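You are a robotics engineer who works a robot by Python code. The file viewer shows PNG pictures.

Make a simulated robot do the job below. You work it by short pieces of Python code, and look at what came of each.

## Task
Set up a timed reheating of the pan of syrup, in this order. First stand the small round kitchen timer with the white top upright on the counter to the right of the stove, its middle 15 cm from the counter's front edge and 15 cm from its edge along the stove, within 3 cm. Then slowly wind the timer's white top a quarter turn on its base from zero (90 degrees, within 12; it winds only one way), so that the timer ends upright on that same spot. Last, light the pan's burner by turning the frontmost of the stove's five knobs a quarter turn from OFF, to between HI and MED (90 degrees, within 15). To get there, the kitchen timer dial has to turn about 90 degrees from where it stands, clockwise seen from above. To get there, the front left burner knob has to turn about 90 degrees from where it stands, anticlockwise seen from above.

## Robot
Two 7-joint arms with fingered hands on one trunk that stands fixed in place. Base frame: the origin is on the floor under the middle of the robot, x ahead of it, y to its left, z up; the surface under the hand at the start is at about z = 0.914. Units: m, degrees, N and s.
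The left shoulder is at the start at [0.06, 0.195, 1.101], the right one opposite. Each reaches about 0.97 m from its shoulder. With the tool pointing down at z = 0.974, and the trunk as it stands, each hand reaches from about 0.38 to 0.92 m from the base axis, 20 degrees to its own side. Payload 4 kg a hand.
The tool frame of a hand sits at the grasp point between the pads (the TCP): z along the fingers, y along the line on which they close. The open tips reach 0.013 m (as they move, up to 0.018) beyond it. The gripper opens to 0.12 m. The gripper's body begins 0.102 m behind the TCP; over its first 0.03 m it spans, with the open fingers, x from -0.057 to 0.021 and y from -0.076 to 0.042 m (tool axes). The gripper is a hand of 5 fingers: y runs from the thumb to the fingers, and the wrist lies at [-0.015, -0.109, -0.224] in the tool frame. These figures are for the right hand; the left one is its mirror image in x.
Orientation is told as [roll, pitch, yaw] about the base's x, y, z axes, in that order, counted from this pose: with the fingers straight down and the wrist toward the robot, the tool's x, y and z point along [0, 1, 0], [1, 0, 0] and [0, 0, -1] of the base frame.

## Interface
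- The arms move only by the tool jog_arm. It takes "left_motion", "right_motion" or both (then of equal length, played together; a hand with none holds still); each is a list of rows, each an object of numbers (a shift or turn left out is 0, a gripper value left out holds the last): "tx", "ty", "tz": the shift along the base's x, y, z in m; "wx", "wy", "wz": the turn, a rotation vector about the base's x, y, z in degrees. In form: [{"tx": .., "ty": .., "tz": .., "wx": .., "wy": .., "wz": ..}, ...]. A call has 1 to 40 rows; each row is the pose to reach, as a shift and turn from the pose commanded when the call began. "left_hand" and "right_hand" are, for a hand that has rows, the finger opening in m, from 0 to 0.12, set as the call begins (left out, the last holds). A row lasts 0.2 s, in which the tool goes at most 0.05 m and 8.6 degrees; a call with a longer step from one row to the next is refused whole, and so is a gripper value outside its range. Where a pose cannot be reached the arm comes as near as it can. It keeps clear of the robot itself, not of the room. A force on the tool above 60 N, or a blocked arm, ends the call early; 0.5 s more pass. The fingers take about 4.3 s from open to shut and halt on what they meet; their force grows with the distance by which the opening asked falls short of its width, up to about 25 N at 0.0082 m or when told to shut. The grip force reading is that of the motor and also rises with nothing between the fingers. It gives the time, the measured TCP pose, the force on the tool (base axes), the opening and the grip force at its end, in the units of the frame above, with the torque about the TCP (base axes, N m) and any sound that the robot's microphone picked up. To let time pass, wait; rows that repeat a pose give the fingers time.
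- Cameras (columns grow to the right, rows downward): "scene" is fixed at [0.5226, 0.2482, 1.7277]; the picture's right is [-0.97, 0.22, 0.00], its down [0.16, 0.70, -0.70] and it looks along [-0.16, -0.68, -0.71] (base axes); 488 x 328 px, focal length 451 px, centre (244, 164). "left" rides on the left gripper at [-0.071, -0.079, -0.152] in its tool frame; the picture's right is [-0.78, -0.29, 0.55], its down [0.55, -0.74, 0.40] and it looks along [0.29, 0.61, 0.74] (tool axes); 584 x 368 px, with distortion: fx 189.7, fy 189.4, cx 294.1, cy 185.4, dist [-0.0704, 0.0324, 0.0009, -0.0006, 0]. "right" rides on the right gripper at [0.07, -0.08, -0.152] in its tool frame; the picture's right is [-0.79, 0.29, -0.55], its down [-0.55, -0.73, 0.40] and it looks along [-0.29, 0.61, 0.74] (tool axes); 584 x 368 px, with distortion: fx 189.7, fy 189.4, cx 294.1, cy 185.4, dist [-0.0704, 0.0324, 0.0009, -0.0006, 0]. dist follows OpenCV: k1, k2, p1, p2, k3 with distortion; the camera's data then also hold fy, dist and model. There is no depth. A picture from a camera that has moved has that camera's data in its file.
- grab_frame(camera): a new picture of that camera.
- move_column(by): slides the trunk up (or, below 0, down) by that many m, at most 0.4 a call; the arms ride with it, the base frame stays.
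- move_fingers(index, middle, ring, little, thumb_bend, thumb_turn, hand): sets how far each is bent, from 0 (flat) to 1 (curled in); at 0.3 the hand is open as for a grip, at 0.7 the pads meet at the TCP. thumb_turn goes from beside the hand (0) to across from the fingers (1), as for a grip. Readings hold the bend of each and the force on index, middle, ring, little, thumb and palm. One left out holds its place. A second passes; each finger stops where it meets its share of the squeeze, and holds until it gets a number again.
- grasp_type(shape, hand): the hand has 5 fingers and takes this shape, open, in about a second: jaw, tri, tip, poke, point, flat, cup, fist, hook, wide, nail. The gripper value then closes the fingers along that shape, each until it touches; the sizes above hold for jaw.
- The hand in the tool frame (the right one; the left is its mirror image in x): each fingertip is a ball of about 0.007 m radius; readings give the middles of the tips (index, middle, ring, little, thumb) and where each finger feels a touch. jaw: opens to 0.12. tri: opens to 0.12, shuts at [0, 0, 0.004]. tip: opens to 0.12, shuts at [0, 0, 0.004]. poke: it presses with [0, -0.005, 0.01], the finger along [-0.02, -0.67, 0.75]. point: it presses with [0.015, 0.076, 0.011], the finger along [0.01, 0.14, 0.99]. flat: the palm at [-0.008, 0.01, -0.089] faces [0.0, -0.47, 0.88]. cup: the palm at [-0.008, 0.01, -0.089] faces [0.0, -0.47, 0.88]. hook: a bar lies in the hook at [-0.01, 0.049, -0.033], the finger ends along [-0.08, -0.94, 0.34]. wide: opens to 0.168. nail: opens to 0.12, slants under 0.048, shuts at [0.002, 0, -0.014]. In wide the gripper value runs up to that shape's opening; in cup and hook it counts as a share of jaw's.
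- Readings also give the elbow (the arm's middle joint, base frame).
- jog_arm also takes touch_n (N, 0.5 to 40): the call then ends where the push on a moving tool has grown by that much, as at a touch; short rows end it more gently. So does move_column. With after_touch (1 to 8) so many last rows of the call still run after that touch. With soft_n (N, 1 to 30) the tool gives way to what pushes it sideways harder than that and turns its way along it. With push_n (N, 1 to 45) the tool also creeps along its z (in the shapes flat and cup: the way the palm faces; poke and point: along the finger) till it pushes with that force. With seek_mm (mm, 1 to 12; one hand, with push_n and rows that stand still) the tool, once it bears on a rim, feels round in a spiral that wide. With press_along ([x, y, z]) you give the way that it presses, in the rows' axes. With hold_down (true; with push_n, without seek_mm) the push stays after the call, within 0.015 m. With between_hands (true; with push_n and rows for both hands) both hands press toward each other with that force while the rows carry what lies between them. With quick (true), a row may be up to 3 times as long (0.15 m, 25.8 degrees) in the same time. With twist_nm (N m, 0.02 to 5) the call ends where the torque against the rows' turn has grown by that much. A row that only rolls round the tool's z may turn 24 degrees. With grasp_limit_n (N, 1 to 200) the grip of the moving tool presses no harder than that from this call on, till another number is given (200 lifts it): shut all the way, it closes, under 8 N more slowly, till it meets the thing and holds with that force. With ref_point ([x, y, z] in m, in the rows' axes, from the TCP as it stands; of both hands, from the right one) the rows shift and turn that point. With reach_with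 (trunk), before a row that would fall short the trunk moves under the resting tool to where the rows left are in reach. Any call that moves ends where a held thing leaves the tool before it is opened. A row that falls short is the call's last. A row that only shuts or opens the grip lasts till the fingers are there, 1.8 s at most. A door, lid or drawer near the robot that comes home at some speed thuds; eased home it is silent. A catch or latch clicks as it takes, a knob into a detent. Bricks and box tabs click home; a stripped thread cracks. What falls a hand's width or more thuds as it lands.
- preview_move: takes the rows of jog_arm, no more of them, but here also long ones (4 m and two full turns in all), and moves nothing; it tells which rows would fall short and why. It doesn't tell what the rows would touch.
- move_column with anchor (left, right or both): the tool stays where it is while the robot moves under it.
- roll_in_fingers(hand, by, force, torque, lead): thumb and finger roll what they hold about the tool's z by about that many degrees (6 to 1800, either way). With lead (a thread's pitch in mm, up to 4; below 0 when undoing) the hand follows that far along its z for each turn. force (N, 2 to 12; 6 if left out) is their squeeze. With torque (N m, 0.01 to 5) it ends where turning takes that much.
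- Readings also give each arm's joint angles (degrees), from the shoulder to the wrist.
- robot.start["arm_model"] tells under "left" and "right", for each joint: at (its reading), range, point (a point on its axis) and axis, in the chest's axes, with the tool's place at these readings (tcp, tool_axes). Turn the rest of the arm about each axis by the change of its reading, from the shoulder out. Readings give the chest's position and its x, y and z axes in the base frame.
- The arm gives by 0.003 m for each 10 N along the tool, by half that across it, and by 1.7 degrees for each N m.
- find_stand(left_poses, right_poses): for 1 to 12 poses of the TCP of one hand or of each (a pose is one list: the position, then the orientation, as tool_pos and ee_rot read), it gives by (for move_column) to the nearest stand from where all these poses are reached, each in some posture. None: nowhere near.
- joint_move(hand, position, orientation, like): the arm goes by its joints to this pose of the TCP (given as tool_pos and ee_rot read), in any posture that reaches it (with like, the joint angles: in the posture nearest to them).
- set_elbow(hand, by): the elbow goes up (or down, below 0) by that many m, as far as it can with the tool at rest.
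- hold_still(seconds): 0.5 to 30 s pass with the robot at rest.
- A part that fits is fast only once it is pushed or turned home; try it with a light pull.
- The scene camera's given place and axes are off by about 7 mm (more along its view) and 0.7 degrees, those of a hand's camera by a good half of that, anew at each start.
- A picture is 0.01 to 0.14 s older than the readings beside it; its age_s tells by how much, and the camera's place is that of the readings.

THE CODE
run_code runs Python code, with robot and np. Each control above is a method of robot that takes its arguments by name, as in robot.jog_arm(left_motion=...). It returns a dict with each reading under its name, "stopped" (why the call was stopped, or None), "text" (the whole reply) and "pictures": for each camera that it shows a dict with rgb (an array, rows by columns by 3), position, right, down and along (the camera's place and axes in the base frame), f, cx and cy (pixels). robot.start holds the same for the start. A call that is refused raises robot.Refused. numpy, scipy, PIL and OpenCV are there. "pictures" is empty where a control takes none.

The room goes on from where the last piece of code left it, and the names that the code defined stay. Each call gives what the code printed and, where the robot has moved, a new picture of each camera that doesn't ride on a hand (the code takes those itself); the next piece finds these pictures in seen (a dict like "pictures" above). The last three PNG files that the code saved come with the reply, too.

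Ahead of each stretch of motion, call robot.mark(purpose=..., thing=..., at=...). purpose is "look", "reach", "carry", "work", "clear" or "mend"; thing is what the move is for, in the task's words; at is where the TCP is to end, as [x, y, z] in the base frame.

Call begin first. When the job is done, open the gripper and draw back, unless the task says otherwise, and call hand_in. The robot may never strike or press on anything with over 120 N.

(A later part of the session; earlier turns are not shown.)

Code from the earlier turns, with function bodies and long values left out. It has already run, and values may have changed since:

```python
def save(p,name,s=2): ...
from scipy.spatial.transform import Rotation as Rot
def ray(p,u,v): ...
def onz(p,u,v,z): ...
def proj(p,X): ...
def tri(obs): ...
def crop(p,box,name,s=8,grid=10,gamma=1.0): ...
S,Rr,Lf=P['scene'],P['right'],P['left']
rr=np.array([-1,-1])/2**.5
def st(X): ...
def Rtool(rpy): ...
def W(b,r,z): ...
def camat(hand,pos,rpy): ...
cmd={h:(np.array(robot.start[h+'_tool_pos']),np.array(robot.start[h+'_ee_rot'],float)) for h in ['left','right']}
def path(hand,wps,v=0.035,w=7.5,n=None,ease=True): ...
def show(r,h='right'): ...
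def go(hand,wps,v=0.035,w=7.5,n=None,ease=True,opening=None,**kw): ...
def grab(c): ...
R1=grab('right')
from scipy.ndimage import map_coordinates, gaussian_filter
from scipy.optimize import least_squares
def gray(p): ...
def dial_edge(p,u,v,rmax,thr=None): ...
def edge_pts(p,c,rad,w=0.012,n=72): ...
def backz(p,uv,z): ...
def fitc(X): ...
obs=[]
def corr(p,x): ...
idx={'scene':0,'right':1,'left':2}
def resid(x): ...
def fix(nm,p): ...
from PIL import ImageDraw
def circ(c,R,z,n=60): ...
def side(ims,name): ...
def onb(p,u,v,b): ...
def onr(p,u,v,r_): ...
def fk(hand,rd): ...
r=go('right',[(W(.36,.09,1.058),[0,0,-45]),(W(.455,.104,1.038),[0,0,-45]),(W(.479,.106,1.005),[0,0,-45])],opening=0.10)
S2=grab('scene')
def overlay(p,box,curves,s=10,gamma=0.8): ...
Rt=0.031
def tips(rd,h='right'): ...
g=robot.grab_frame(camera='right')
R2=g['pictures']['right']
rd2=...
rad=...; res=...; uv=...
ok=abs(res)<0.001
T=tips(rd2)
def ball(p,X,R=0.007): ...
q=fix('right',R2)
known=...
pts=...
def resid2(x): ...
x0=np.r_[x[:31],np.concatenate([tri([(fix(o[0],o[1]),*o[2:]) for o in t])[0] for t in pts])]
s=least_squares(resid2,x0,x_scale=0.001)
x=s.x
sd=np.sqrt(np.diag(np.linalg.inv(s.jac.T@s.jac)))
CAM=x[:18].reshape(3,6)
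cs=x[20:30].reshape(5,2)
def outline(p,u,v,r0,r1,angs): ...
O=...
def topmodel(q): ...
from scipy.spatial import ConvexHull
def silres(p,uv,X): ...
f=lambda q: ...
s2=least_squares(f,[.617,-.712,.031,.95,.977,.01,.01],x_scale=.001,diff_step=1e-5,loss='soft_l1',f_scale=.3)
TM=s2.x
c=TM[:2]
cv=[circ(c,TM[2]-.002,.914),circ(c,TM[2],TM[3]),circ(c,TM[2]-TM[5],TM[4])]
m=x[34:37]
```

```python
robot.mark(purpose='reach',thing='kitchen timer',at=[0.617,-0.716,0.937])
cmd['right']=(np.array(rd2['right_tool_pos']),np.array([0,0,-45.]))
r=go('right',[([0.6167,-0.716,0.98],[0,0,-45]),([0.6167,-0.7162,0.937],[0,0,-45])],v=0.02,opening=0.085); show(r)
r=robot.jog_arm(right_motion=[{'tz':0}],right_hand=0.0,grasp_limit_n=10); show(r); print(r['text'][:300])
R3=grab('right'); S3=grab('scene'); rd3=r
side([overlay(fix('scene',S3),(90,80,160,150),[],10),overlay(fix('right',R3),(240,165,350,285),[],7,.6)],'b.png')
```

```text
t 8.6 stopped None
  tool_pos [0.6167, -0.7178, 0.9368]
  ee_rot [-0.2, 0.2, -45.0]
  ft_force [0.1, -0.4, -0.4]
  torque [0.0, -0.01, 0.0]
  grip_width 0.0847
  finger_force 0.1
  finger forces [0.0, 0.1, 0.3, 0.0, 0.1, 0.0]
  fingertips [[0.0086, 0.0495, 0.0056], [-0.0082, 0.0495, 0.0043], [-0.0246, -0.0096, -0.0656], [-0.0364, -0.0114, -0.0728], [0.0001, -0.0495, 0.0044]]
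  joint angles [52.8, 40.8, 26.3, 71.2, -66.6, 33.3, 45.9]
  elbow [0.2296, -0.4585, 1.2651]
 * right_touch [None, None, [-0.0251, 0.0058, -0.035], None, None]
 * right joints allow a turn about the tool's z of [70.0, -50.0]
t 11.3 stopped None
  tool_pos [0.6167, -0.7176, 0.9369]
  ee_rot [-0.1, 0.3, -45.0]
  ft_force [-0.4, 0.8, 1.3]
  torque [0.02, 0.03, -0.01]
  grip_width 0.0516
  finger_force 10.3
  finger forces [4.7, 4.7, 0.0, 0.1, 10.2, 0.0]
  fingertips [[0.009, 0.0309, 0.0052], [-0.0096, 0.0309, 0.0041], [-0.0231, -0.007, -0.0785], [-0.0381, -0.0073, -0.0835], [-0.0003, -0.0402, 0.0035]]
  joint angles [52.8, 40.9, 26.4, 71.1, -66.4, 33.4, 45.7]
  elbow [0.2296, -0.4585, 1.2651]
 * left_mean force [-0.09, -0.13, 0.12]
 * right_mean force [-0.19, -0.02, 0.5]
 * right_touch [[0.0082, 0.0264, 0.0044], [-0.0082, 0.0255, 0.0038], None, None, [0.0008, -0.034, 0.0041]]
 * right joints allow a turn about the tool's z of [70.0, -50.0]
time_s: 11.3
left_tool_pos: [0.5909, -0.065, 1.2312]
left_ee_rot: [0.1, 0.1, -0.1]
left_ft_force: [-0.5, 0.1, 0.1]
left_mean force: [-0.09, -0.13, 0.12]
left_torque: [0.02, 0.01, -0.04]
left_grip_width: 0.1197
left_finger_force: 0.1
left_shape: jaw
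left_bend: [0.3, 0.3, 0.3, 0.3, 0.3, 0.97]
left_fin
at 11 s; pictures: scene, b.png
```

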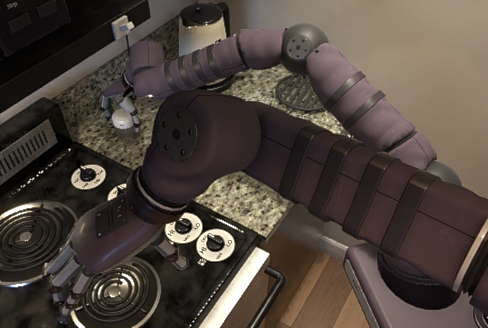

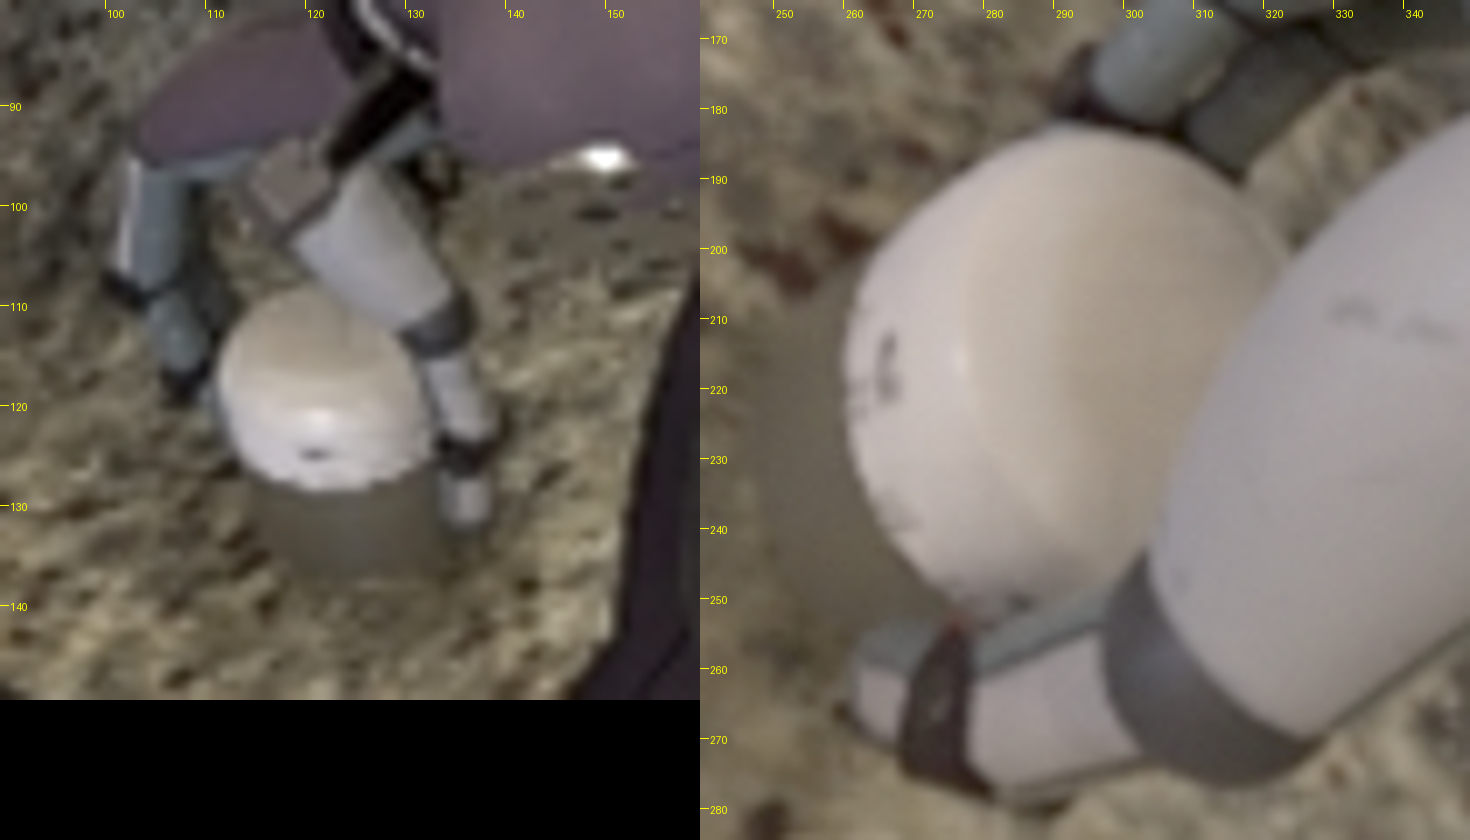

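```python
Sf=fix('scene',S);R1f=fix('right',R1);R0f=fix('right',Rr)
for n,p,l in [('front S',Sf,[(265.5,237),(277,219.5),(289,202),(371,87)]),('front R',R0f,[(131,255),(135,280),(141,330),(146,366)]),('side S',Sf,[(265.5,237),(258,233.5)]),('side R1',R1f,[(104,366),(167,275),(225,185),(275,117)])]:
    print(n,[st(X)[:2].round(4).tolist() for X in backz(p,l,.914)])
print('knob',st(np.r_[cs[0],.918]))
cmd['right']=(np.array(rd3['right_tool_pos']),np.array([0,0,-45.]))
TG=W(.141,.153,.937)
for y0,y1 in [(45,-45),(25,-65),(0,-90),(-45,-135)]:
    rows=path('right',[(W(.47,.108,1.05),[0,0,-45]),(W(.18,.15,1.05),[0,0,-45]),(TG,[0,0,-45]),(TG+[0,0,.022],[0,0,y0]),(TG+[0,0,.022],[0,0,y1])],v=.05,w=10,ease=False)
    print(y0,y1,len(rows),robot.preview_move(right_motion=rows)['text'])
K=np.r_[cs[0],.945]
rows=path('left',[(K+[0,0,.08],[0,0,-135]),(K,[0,0,-135]),(K,[0,0,-45])],v=.05,w=8,ease=False)
print(len(rows),robot.preview_move(left_motion=rows)['text'])
rows=path('right',[(W(.47,.108,1.05),[0,0,-45]),(W(.15,.15,1.05),[0,0,-45]),(K+[0,0,.08],[0,0,45]),(K,[0,0,45]),(K,[0,0,135])],v=.05,w=8,ease=False)
print(len(rows),robot.preview_move(right_motion=rows)['text'])
rows=path('right',[(W(.47,.108,1.05),[0,0,-45]),(W(.15,.15,1.05),[0,0,-45]),(W(.15,.15,1.0),[0,0,-135]),(K+[0,0,.08],[0,0,-135]),(K,[0,0,-135]),(K,[0,0,-45])],v=.05,w=9,ease=False)
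print(len(rows),robot.preview_move(right_motion=rows)['text'])
```

```text
front S [[-0.0114, 0.0008], [-0.0099, 0.0557], [-0.0094, 0.1151], [-0.0124, 0.6436]]
front R [[-0.0102, 0.0044], [-0.01, 0.0509], [-0.0115, 0.1344], [-0.0104, 0.1884]]
side S [[-0.0114, 0.0008], [0.0072, 0.0002]]
side R1 [[0.0503, 0.0062], [0.1423, 0.0052], [0.3113, 0.0015], [0.5717, 0.0064]]
knob [ 0.0694 -0.075   0.918 ]
45 -45 29 every row is in reach
right fingertips at the last pose, as now bent (base frame): [[0.369, -0.518, 0.953], [0.357, -0.53, 0.954], [0.319, -0.514, 1.036], [0.309, -0.524, 1.042], [0.313, -0.474, 0.954]]
25 -65 27 every row is in reach
right fingertips at the last pose, as now bent (base frame): [[0.362, -0.526, 0.953], [0.346, -0.534, 0.954], [0.317, -0.506, 1.036], [0.304, -0.512, 1.042], [0.324, -0.466, 0.954]]
0 -90 25 every row is in reach
right fingertips at the last pose, as now bent (base frame): [[0.35, -0.533, 0.953], [0.332, -0.533, 0.954], [0.317, -0.495, 1.036], [0.303, -0.495, 1.042], [0.341, -0.462, 0.954]]
-45 -135 20 every row is in reach
right fingertips at the last pose, as now bent (base frame): [[0.326, -0.53, 0.953], [0.313, -0.518, 0.954], [0.329, -0.48, 1.036], [0.319, -0.47, 1.042], [0.37, -0.474, 0.954]]
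30 every row is in reach
left fingertips at the last pose, as now bent (base frame): [[0.494, -0.341, 0.94], [0.506, -0.329, 0.94], [0.519, -0.317, 0.945], [0.53, -0.307, 0.963], [0.403, -0.242, 0.943]]
33 every row is in reach
right fingertips at the last pose, as now bent (base frame): [[0.424, -0.275, 0.939], [0.436, -0.262, 0.94], [0.474, -0.278, 1.022], [0.484, -0.268, 1.028], [0.48, -0.319, 0.94]]
36 every row is in reach
right fingertips at the last pose, as now bent (base frame): [[0.48, -0.306, 0.939], [0.467, -0.319, 0.94], [0.43, -0.302, 1.022], [0.42, -0.312, 1.028], [0.424, -0.262, 0.94]]
at 11 s; pictures: scene
```

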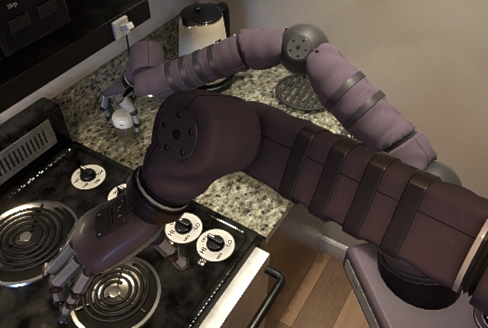

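```python
SPOT=W(.1395,.153,.914)
Ry=Rtool([0,0,-85]); TP=SPOT+0.0035*Ry[:,1]; TP[2]=0.937
robot.mark(purpose='carry',thing='kitchen timer',at=TP.round(3).tolist())
p0=cmd['right'][0]
wps=[(p0+[-0.002,0.002,.06],[0,0,-45]),(W(.43,.113,1.048),[0,0,-50]),(W(.32,.13,1.056),[0,0,-64]),(W(.20,.149,1.045),[0,0,-79]),(TP+[0.002,-0.002,.05],[0,0,-85]),(TP+[0,0,.007],[0,0,-85])]
r=go('right',wps,v=0.03); show(r)
R4=grab('right'); rd4=r
q=fix('right',R4)
side([overlay(q,(0,0,584,368),[circ(SPOT,.03,.914),np.array([W(-.0105,t,.914) for t in np.linspace(.003,.6,60)]),np.array([W(t,.003,.914) for t in np.linspace(0.05,.6,60)])],2,.8)],'a.png')
```

```text
t 17.5 stopped None
  tool_pos [0.3421, -0.503, 0.9438]
  ee_rot [-0.1, 0.0, -85.1]
  ft_force [-0.1, -0.1, -2.2]
  torque [-0.02, 0.01, 0.02]
  grip_width 0.051
  finger_force 10.2
  finger forces [5.2, 4.3, 0.0, 0.1, 9.7, 0.0]
  fingertips [[0.0093, 0.0318, 0.0054], [-0.009, 0.032, 0.0046], [-0.024, -0.0059, -0.0788], [-0.0381, -0.0073, -0.0835], [-0.0008, -0.0385, 0.0043]]
  joint angles [-49.1, 49.4, -92.1, 134.7, 15.1, 9.8, 44.3]
  elbow [0.2623, -0.1082, 1.3793]
 * right_touch [[0.0081, 0.0269, 0.0056], [-0.0081, 0.0268, 0.0059], None, None, [-0.0006, -0.0334, 0.0039]]
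 * right joints allow a turn about the tool's z of [170.0, -50.0]
at 18 s; pictures: scene, a.png
```

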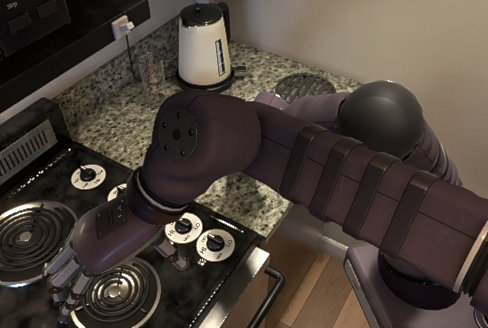

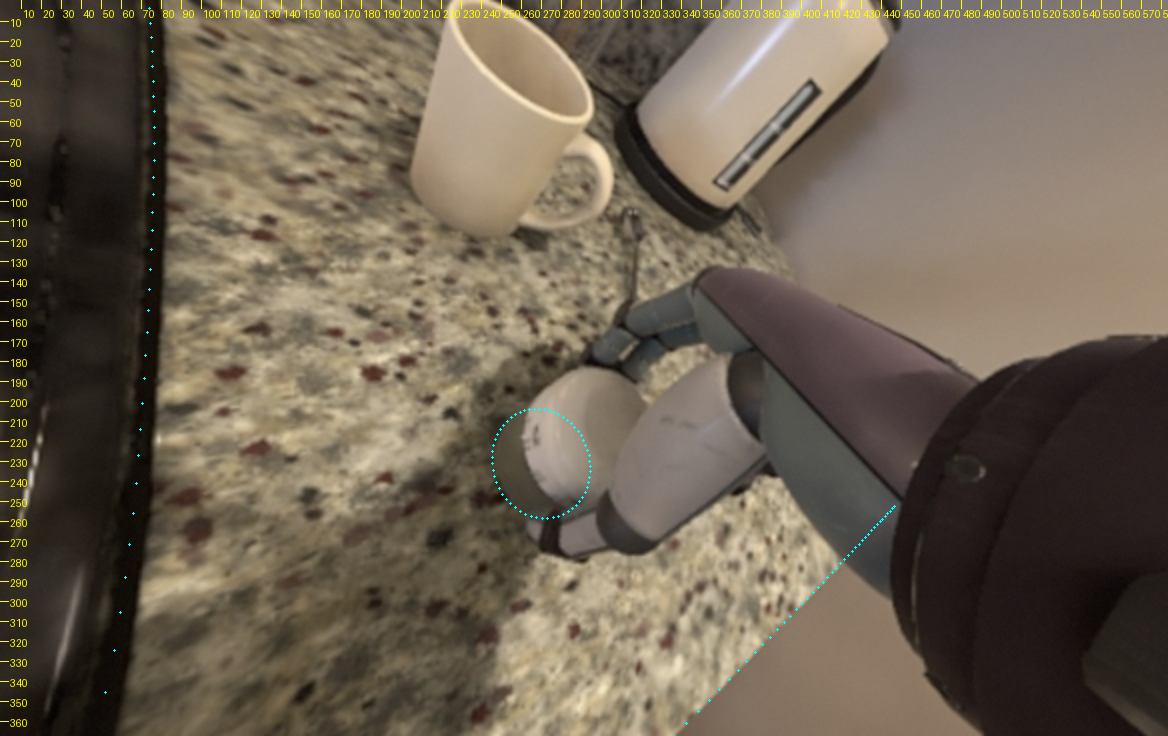

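```python
print([st(X)[:2].round(4).tolist() for X in backz(q,[(83,60),(81,170),(76,250),(60,350)],.914)])
d=np.r_[0.002*rr,0]
rows=[dict(tx=d[0],ty=d[1],tz=-z) for z in (0.003,0.005,0.007,0.0085,0.010)]
r=robot.jog_arm(right_motion=rows,touch_n=2.5); show(r); rd5=r
R5=grab('right')
cmd['right']=(np.array(r['right_tool_pos']),np.array([0,0,-85.]))
p0=cmd['right'][0]
for y0,y1 in [(-45,-135),(-30,-120),(-85,-175)]:
    rows=path('right',[(p0+[0,0,.022],[0,0,y0]),(p0+[0,0,.022],[0,0,y1])],w=5)
    print(y0,y1,len(rows),robot.preview_move(right_motion=rows)['text'])
side([overlay(fix('right',R3),(240,165,350,285),[],7,.6),overlay(fix('right',R5),(240,165,350,285),[],7,.6)],'b.png')
```

```text
[[0.3264, 0.0064], [0.2143, 0.0068], [0.1552, 0.0066], [0.1023, 0.0056]]
t 19.2 stopped stopped in row 5 (right hand): the force on the tool changed by as much as was asked; the commanded pose now lies on the row's line, as far along as the tool got
  tool_pos [0.3392, -0.5058, 0.9364]
  ee_rot [-0.1, 0.0, -85.1]
  ft_force [-0.2, 1.1, 0.3]
  torque [-0.01, 0.0, -0.01]
  grip_width 0.0512
  finger_force 9.9
  finger forces [5.4, 4.7, 0.0, 0.0, 10.7, 0.0]
  fingertips [[0.0093, 0.0318, 0.0054], [-0.0092, 0.0308, 0.0054], [-0.024, -0.0059, -0.0788], [-0.0381, -0.0073, -0.0835], [-0.0003, -0.0389, 0.0043]]
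  joint angles [-47.6, 49.2, -90.7, 134.8, 15.3, 8.4, 44.2]
  elbow [0.269, -0.1133, 1.3768]
 * right_touch [[0.0071, 0.0268, 0.0049], [-0.0077, 0.0271, 0.0041], None, None, [0.0009, -0.0343, 0.004]]
 * right joints allow a turn about the tool's z of [170.0, -50.0]
 * stopped in row 5 (right hand) the force on the tool changed by as much as was asked; the commanded pose now lies on the row's line, as far along as the tool got
-45 -135 28 every row is in reach
right fingertips at the last pose, as now bent (base frame): [[0.323, -0.535, 0.953], [0.311, -0.521, 0.953], [0.326, -0.485, 1.037], [0.317, -0.474, 1.042], [0.367, -0.478, 0.954]]
-30 -120 31 every row is in reach
right fingertips at the last pose, as now bent (base frame): [[0.331, -0.538, 0.953], [0.316, -0.528, 0.953], [0.321, -0.489, 1.037], [0.31, -0.481, 1.042], [0.359, -0.472, 0.954]]
-85 -175 21 every row is in reach
right fingertips at the last pose, as now bent (base frame): [[0.308, -0.518, 0.953], [0.307, -0.5, 0.953], [0.343, -0.481, 1.037], [0.343, -0.467, 1.042], [0.378, -0.502, 0.954]]
at 19 s; pictures: scene, b.png
```

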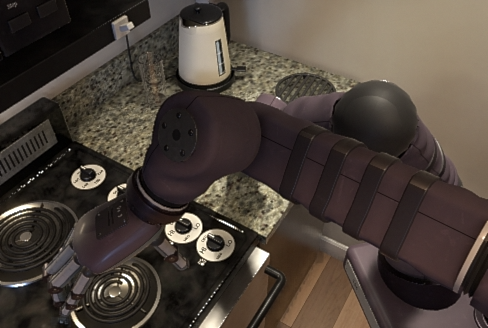

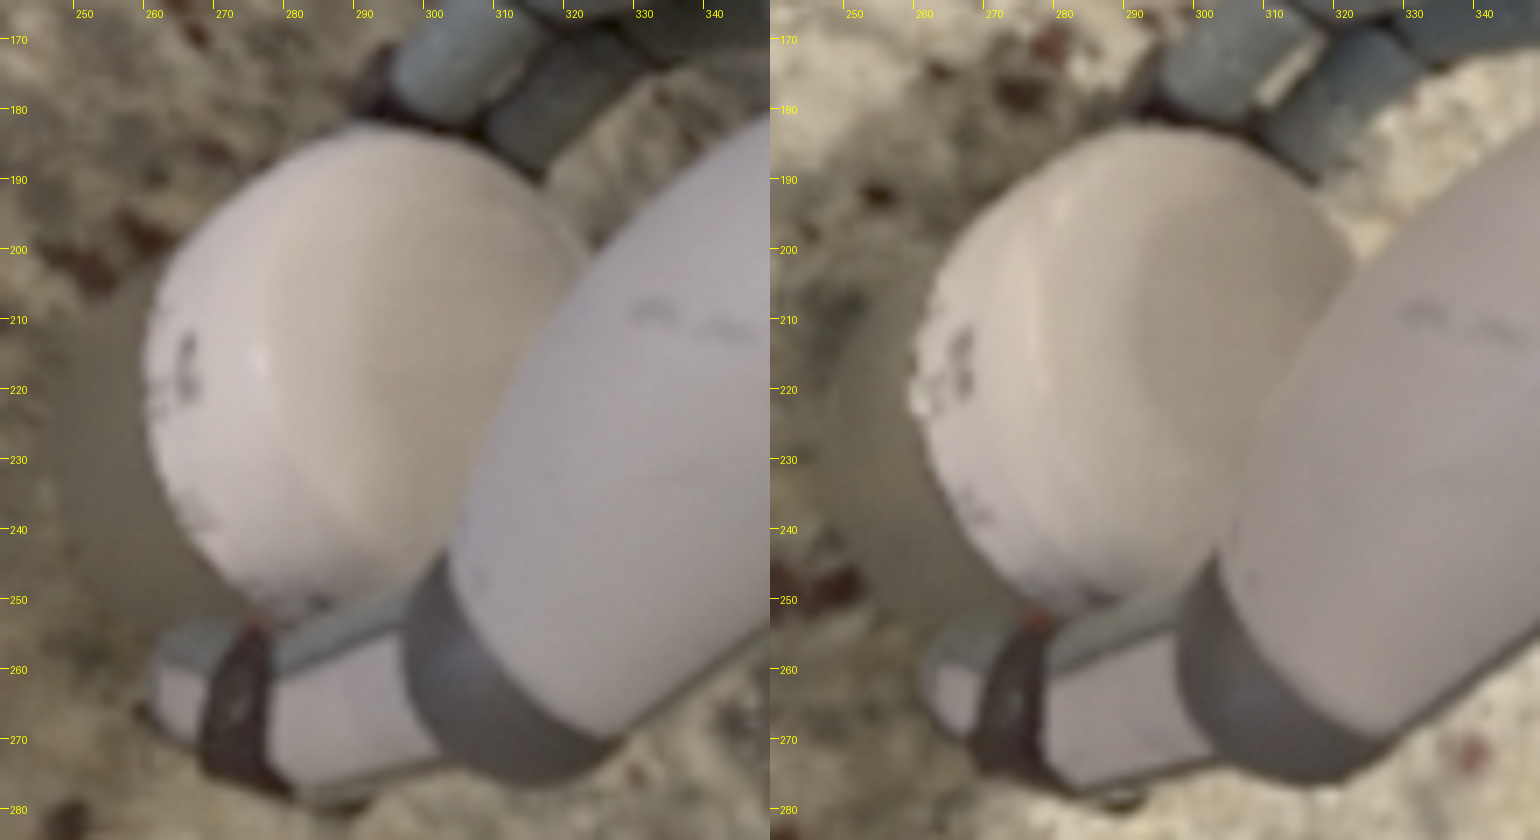

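```python
TC=np.array(rd5['right_tool_pos'])-0.0035*Rtool([0,0,-85])[:,1]; TC[2]=0.959
robot.mark(purpose='reach',thing="kitchen timer dial (white top)",at=TC.round(3).tolist())
rows=[dict(tz=0.0)]+path('right',[(TC,[0,0,-45])],w=7.5)
r=robot.jog_arm(right_motion=rows,right_hand=0.082); show(r); rd6=r
cmd['right']=(np.array(r['right_tool_pos']),np.array([0,0,-45.]))
R6=grab('right'); q=fix('right',R6)
def tick(c,az,R,z0,z1,n=5): a=np.radians(az); return np.c_[np.full(n,c[0]+R*np.cos(a)),np.full(n,c[1]+R*np.sin(a)),np.linspace(z0,z1,n)]
cv=[circ(TC,.03,.914),circ(TC,TM[2],TM[3]),circ(TC,TM[2]-TM[5],TM[4]),tick(TC,95,.0315,.93,.96)]
side([overlay(q,(230,165,340,295),cv,7,.6),overlay(q,(230,165,340,295),[],7,.6)],'b.png')
```

```text
t 22.1 stopped None
  tool_pos [0.3385, -0.5022, 0.9591]
  ee_rot [-0.3, 0.1, -45.3]
  ft_force [-0.3, -1.0, -1.2]
  torque [0.01, 0.03, -0.01]
  grip_width 0.0818
  finger_force 0.0
  finger forces [0.0, 0.1, 0.0, 0.0, 0.1, 0.0]
  fingertips [[0.0088, 0.0481, 0.0042], [-0.008, 0.0471, 0.0037], [-0.0248, -0.0101, -0.066], [-0.0378, -0.0112, -0.0728], [0.0006, -0.049, 0.0041]]
  joint angles [-71.8, 21.4, -113.7, 141.8, -8.8, -3.3, 15.1]
  elbow [0.1288, -0.2184, 1.4476]
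 * right joints allow a turn about the tool's z of [210.0, -10.0]
at 22 s; pictures: scene, b.png
```

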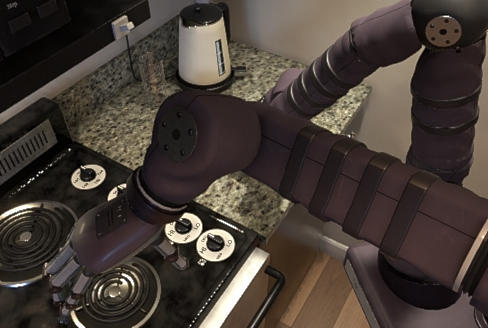

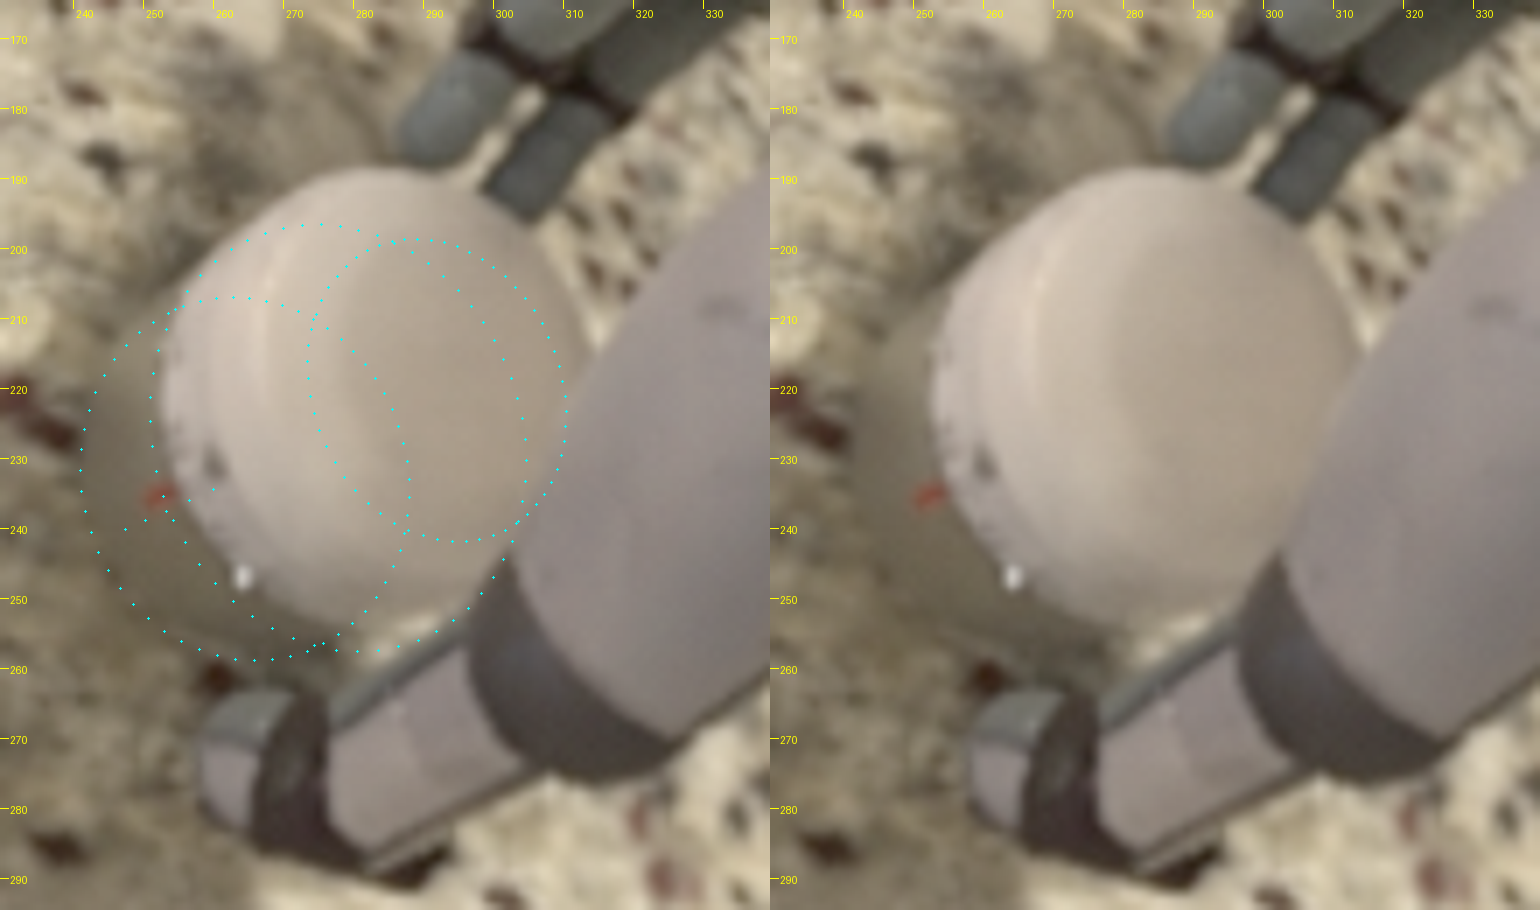

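```python
r=robot.jog_arm(right_motion=[{'tz':0}],right_hand=0.0,grasp_limit_n=14); show(r); rd7=r
R7=grab('right')
def fit_timer(p,c0,angs):
    uv0=proj(p,topmodel([c0[0],c0[1],*TM[2:]])); m=(uv0.max(0)+uv0.min(0))/2; Rp=(uv0.max(0)-uv0.min(0)).mean()/2
    uv=outline(p,m[0],m[1],Rp*.8,Rp*1.17,angs)
    s=least_squares(lambda c: silres(p,uv,topmodel([c[0],c[1],*TM[2:]])),c0[:2],x_scale=.001,diff_step=1e-5,loss='cauchy',f_scale=.5)
    return s.x,np.median(abs(s.fun))
def az_of(p,c,u,v,R=0.0315):
    f=lambda a: proj(p,[c[0]+R*np.cos(a[0]),c[1]+R*np.sin(a[0]),a[1]])[0]-[u,v]
    a0=np.arctan2(*(p['position'][:2]-c[:2])[::-1]); s=least_squares(f,[a0,.95],x_scale=[.03,.001]); return np.degrees(s.x[0]),s.x[1]
def redspot(p,u,v,w=6):
    a=p['rgb'][int(v)-w:int(v)+w+1,int(u)-w:int(u)+w+1].astype(float); d=a[...,0]-a[...,1]*1.15; d=np.clip(d-0.4*d.max(),0,None)
    yy,xx=np.mgrid[-w:w+1,-w:w+1]; return int(u)+(d*xx).sum()/d.sum(),int(v)+(d*yy).sum()/d.sum()
for Rx in (R6,R7):
    q=fix('right',Rx); c,e=fit_timer(q,TC,np.r_[110:320:8]); uv=redspot(q,252,235)
    print(c,e,uv,az_of(q,c,*uv))
cv=[circ(c,.03,.914),circ(c,TM[2],TM[3]),circ(c,TM[2]-TM[5],TM[4])]
side([overlay(q,(230,165,340,295),cv,7,.6)],'b.png')
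```

```text
t 24.1 stopped None
  tool_pos [0.3384, -0.502, 0.959]
  ee_rot [-0.2, 0.2, -45.3]
  ft_force [-0.1, -0.5, 0.8]
  torque [0.09, 0.03, -0.03]
  grip_width 0.0547
  finger_force 14.3
  finger forces [7.0, 6.8, 0.0, 0.0, 14.1, 0.1]
  fingertips [[0.0076, 0.0345, 0.0042], [-0.0098, 0.0342, 0.0039], [-0.0242, -0.0083, -0.0749], [-0.0379, -0.0082, -0.0805], [0.0006, -0.0356, 0.0035]]
  joint angles [-71.9, 21.3, -113.8, 141.8, -8.8, -3.3, 15.1]
  elbow [0.1288, -0.2184, 1.4476]
 * left_mean force [-0.19, -0.01, 0.08]
 * right_mean force [0.14, -0.15, 0.0]
 * right_touch [[0.0076, 0.0297, 0.0035], [-0.0085, 0.0294, 0.0036], None, None, [0.0004, -0.0314, 0.0039]]
 * right joints allow a turn about the tool's z of [210.0, -10.0]
[ 0.3413 -0.505 ] 0.22919247408708543 (np.float64(252.3752951671302), np.float64(235.39103741407357)) (np.float64(94.81888420221009), np.float64(0.9385245368586781))
[ 0.3397 -0.5035] 0.2285890319567443 (np.float64(252.05533441231793), np.float64(237.44608722278116)) (np.float64(95.1079533010999), np.float64(0.9392330693211373))
at 24 s; pictures: scene, b.png
```

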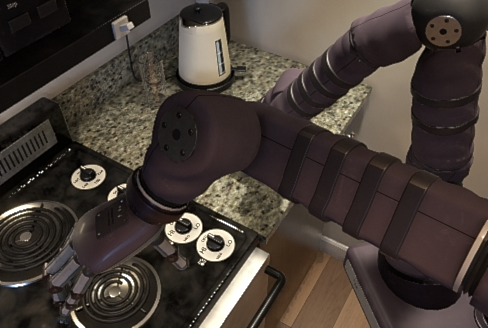

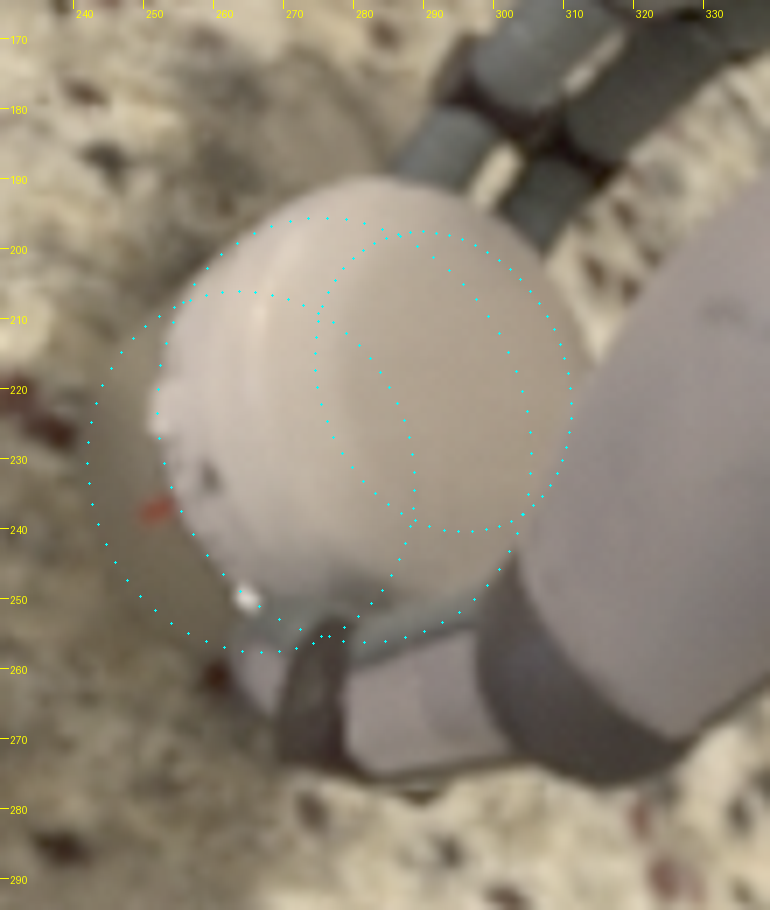

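```python
robot.mark(purpose='work',thing="kitchen timer dial (white top)",at=TC.round(3).tolist())
ang=np.r_[0,0,0,np.cumsum([1,2]+[3]*12+[2])]
r=robot.jog_arm(right_motion=[{'wz':-float(a)} for a in ang],push_n=6); show(r); rd8=r
R8=grab('right'); q=fix('right',R8)
c,e=fit_timer(q,TC,np.r_[110:320:8]); uv=proj(q,tick(c,95,.0315,.939,.939,1))[0]; uv2=redspot(q,*uv)
print(c,e,uv,uv2,az_of(q,c,*uv2))
cv=[tick(c,95,.0315,.925,.935),tick(c,95+r['right_ee_rot'][2]+45.3,.0315,.945,.95)]
side([overlay(q,(230,165,340,295),cv,7,.6)],'b.png')
```

```text
t 28.2 stopped None
  tool_pos [0.3382, -0.5029, 0.9589]
  ee_rot [0.0, 0.1, -85.9]
  ft_force [-1.8, 1.8, 7.2]
  torque [0.06, 0.03, 0.02]
  grip_width 0.0548
  finger_force 13.5
  finger forces [6.9, 7.4, 0.0, 0.0, 15.7, 0.0]
  fingertips [[0.0091, 0.0343, 0.0041], [-0.0079, 0.0337, 0.0048], [-0.024, -0.0054, -0.0783], [-0.0376, -0.0066, -0.0839], [0.0006, -0.0356, 0.0035]]
  joint angles [-51.5, 49.4, -95.2, 134.2, 15.4, 12.7, 43.3]
  elbow [0.2532, -0.0999, 1.3806]
 * right_touch [[0.0087, 0.0301, 0.0046], [-0.0062, 0.0293, 0.0042], None, None, [0.0004, -0.0301, 0.0046]]
 * right joints allow a turn about the tool's z of [170.0, -50.0]
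[ 0.339 -0.504] 0.1888277814906587 [266.6679 253.9724] (np.float64(263.84186046511627), np.float64(253.6627906976744)) (np.float64(92.17312279478541), np.float64(0.9355619155788114))
at 28 s; pictures: scene, b.png
```

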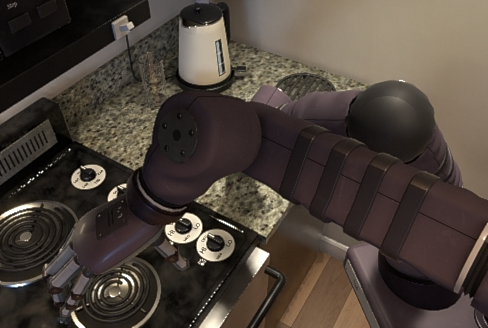

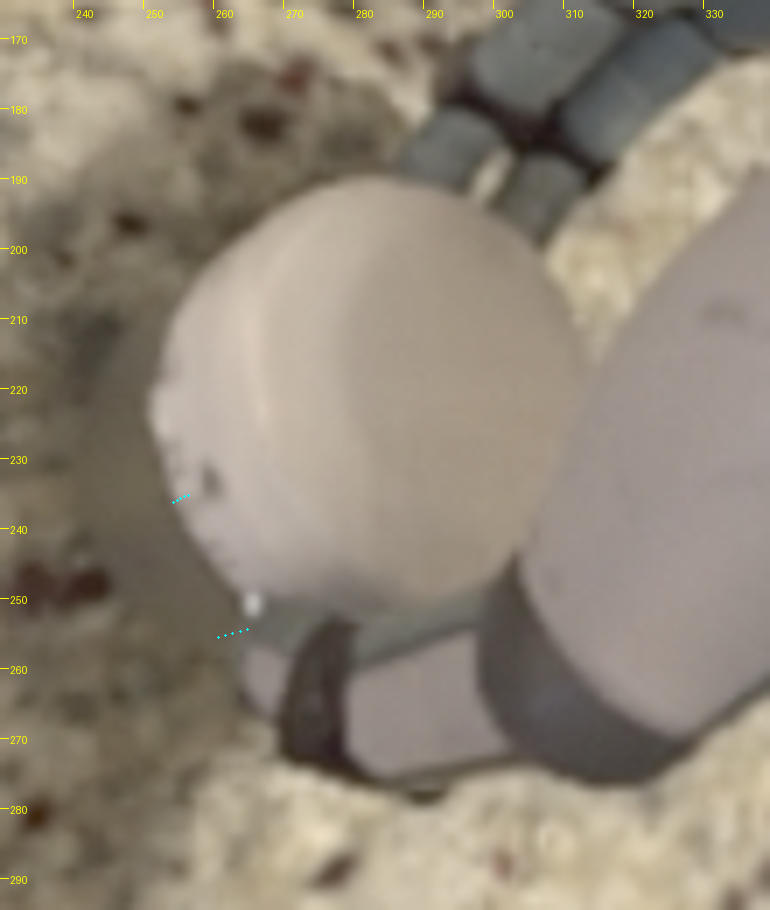

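```python
ang=np.cumsum([1.5,2.5]+[3]*15+[2,1])
print(ang[-1])
r=robot.jog_arm(right_motion=[{'wz':-float(a)} for a in ang],push_n=6); show(r); rd9=r
R9=grab('right'); q=fix('right',R9)
c,e=fit_timer(q,TC,np.r_[110:320:8]); print(c,e)
cv=[tick(c,95+r['right_ee_rot'][2]+45.3,.0315,.945,.95)]
side([overlay(q,(230,165,340,295),cv,7,.6)],'b.png'); save(R9,'a.png',2)
print(np.array([st(X) for X in fk('right',r)])); print(np.array([st(X) for X in fk('left',r)]))
```

```text
52.0
t 32.5 stopped None
  tool_pos [0.34, -0.502, 0.9587]
  ee_rot [-0.1, 0.1, -137.8]
  ft_force [0.2, 3.2, 6.4]
  torque [0.07, -0.02, 0.01]
  grip_width 0.0548
  finger_force 14.7
  finger forces [7.0, 7.6, 0.0, 0.0, 15.8, 0.0]
  fingertips [[0.0091, 0.0343, 0.0041], [-0.0079, 0.0337, 0.0048], [-0.024, -0.0054, -0.0783], [-0.0376, -0.0066, -0.0839], [0.0006, -0.0356, 0.0035]]
  joint angles [-37.4, 70.0, -94.7, 115.6, 24.9, 53.5, 81.9]
  elbow [0.3453, -0.077, 1.2734]
 * right_touch [[0.0076, 0.03, 0.0043], [-0.0073, 0.0289, 0.0037], None, None, [0.0007, -0.031, 0.0044]]
 * right joints allow a turn about the tool's z of [120.0, -100.0]
[ 0.3375 -0.5026] 0.2914911320953024
[[-0.3166  0.093   0.9444]
 [-0.2764  0.1331  1.1005]
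 [-0.2519  0.0459  1.155 ]
 [-0.1584 -0.152   1.2746]
 [-0.0473 -0.1227  1.2426]
 [ 0.1272  0.045   1.1833]
 [ 0.1251  0.0871  1.1273]
 [ 0.1367  0.1541  0.9595]]
[[-0.5113 -0.1016  0.9441]
 [-0.5517 -0.1421  1.1002]
 [-0.5316 -0.1793  1.1971]
 [-0.4481 -0.2595  1.418 ]
 [-0.3315 -0.2543  1.4422]
 [-0.083  -0.2679  1.4549]
 [-0.0532 -0.2976  1.399 ]
 [ 0.0042 -0.3337  1.2311]]
at 33 s; pictures: scene, b.png, a.png
```

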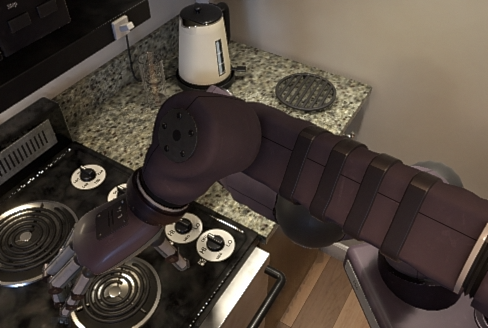

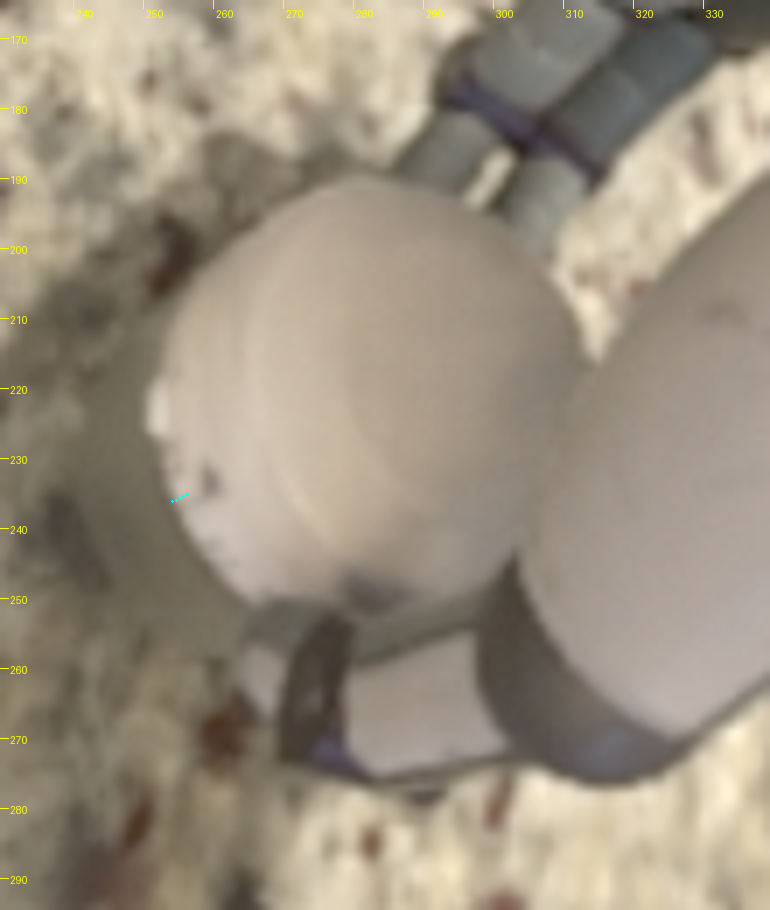

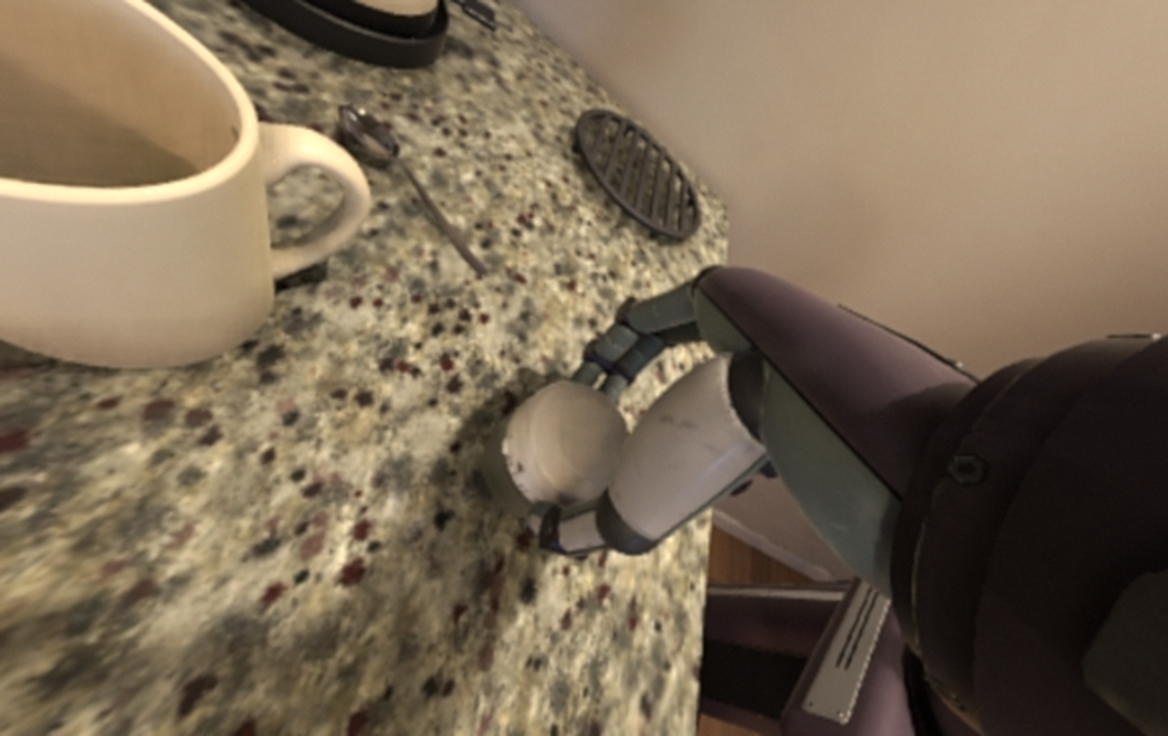

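```python
def fkq(hand,qd,rd):
    m=robot.start['arm_model'][hand]; q=np.radians(np.array(qd)-m['at'])
    Rm=np.eye(3);t=np.zeros(3);out=[];ax=[]
    for i in range(7):
        p=np.array(m['point'][i]);a=np.array(m['axis'][i]);out.append(Rm@p+t);ax.append(Rm@a)
        Ri=Rot.from_rotvec(a*q[i]).as_matrix(); t=t+Rm@(p-Ri@p); Rm=Rm@Ri
    out.append(Rm@m['tcp']+t)
    return np.array(out)+rd['chest position'],Rm@np.array(m['tool_axes']).T,np.array(ax)
def ik(hand,q0,pos,rpy,rd):
    rg=np.array(robot.start['arm_model'][hand]['range'])
    def f(q):
        Pn,Rm,_=fkq(hand,q,rd); return np.r_[(Pn[-1]-pos)*1000,Rot.from_matrix(Rm@Rtool(rpy).T).as_rotvec(degrees=True)*5,(q-q0)*0.02]
    s=least_squares(f,np.clip(q0,rg[:,0]+1,rg[:,1]-1),bounds=rg.T); return s.x,np.abs(s.fun[:6]).max()
qq=np.array(rd9['right_joint angles'])
for pos,y in [(TC+[0,0,.05],-137),((TC+K)/2+[0,0,.06],-136),(K+[0,0,.05],-135),(K,-135),(K,-105),(K,-75),(K,-45)]:
    qq,e=ik('right',qq,pos,[0,0,y],rd9); Pn,_,ax=fkq('right',qq,rd9); print(y,qq.round(),round(e,2),st(Pn[3]).round(2),st(Pn[4]).round(2),st(Pn[5]).round(2))
qq=np.array(rd9['left_joint angles']); L0=np.array(rd9['left_tool_pos'])
for pos,y in [(L0*.7+K*.3,-45),(L0*.4+K*.6,-90),(K+[0,0,.05],-135),(K,-135),(K,-105),(K,-75),(K,-45)]:
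    qq,e=ik('left',qq,pos,[0,0,y],rd9); Pn,_,ax=fkq('left',qq,rd9); print(y,qq.round(),round(e,2),st(Pn[3]).round(2),st(Pn[4]).round(2),st(Pn[5]).round(2))
side([overlay(fix('right',R1),(80,210,140,270),[],10,.5),overlay(fix('right',R2),(35,145,125,210),[],9,.5)],'a.png')
side([overlay(fix('right',R1),(0,280,80,368),[],8,.5),overlay(fix('scene',S),(195,225,235,260),[],18,.5)],'b.png')
```

```text
-137 [ -40.   68. -100.  114.   21.   58.   80.] 0.0 [-0.17 -0.14  1.29] [-0.06 -0.12  1.27] [0.13 0.05 1.23]
-136 [-53.  75. -98. 112.  24.  69.  89.] 0.0 [-0.25 -0.17  1.28] [-0.13 -0.18  1.26] [ 0.09 -0.07  1.24]
-135 [-60.  81. -92. 104.  28.  80. 100.] 0.0 [-0.3  -0.19  1.25] [-0.19 -0.23  1.24] [ 0.05 -0.18  1.22]
-135 [-58.  84. -88. 106.  32.  76. 102.] 0.0 [-0.3  -0.2   1.23] [-0.19 -0.23  1.21] [ 0.05 -0.18  1.17]
-105 [-67.  81. -85. 117.  29.  54.  80.] 0.0 [-0.34 -0.18  1.26] [-0.24 -0.21  1.22] [ 0.   -0.16  1.17]
-75 [-73.  70. -82. 128.  25.  29.  59.] 0.0 [-0.36 -0.14  1.32] [-0.25 -0.17  1.27] [-0.03 -0.12  1.17]
-45 [-75.  51. -80. 138.  14.   5.  39.] 0.0 [-0.32 -0.06  1.39] [-0.23 -0.1   1.33] [-0.04 -0.06  1.17]
-45 [-14.  29.  37.  99. -46.  42.  25.] 0.01 [-0.45 -0.3   1.4 ] [-0.33 -0.28  1.41] [-0.08 -0.27  1.37]
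-90 [ -3.  50.  58.  93. -40.  48. -20.] 0.01 [-0.37 -0.36  1.31] [-0.26 -0.33  1.32] [-0.02 -0.27  1.28]
-135 [-15.  75.  67.  70. -40.  74. -59.] 0.01 [-0.26 -0.31  1.21] [-0.15 -0.27  1.24] [ 0.08 -0.18  1.22]
-135 [-13.  78.  64.  73. -41.  69. -61.] 0.0 [-0.26 -0.31  1.19] [-0.14 -0.28  1.2 ] [ 0.08 -0.18  1.17]
-105 [-14.  64.  51.  90. -42.  41. -30.] 0.01 [-0.29 -0.32  1.26] [-0.19 -0.28  1.25] [ 0.03 -0.18  1.17]
-75 [-38.  49.  17. 101. -35.  16.   3.] 0.01 [-0.32 -0.23  1.36] [-0.22 -0.19  1.31] [-0.02 -0.14  1.17]
-45 [-73.  52. -20. 103. -19.   9.  32.] 0.01 [-0.34 -0.07  1.37] [-0.23 -0.05  1.32] [-0.04 -0.09  1.17]
at 33 s; pictures: a.png, b.png
```

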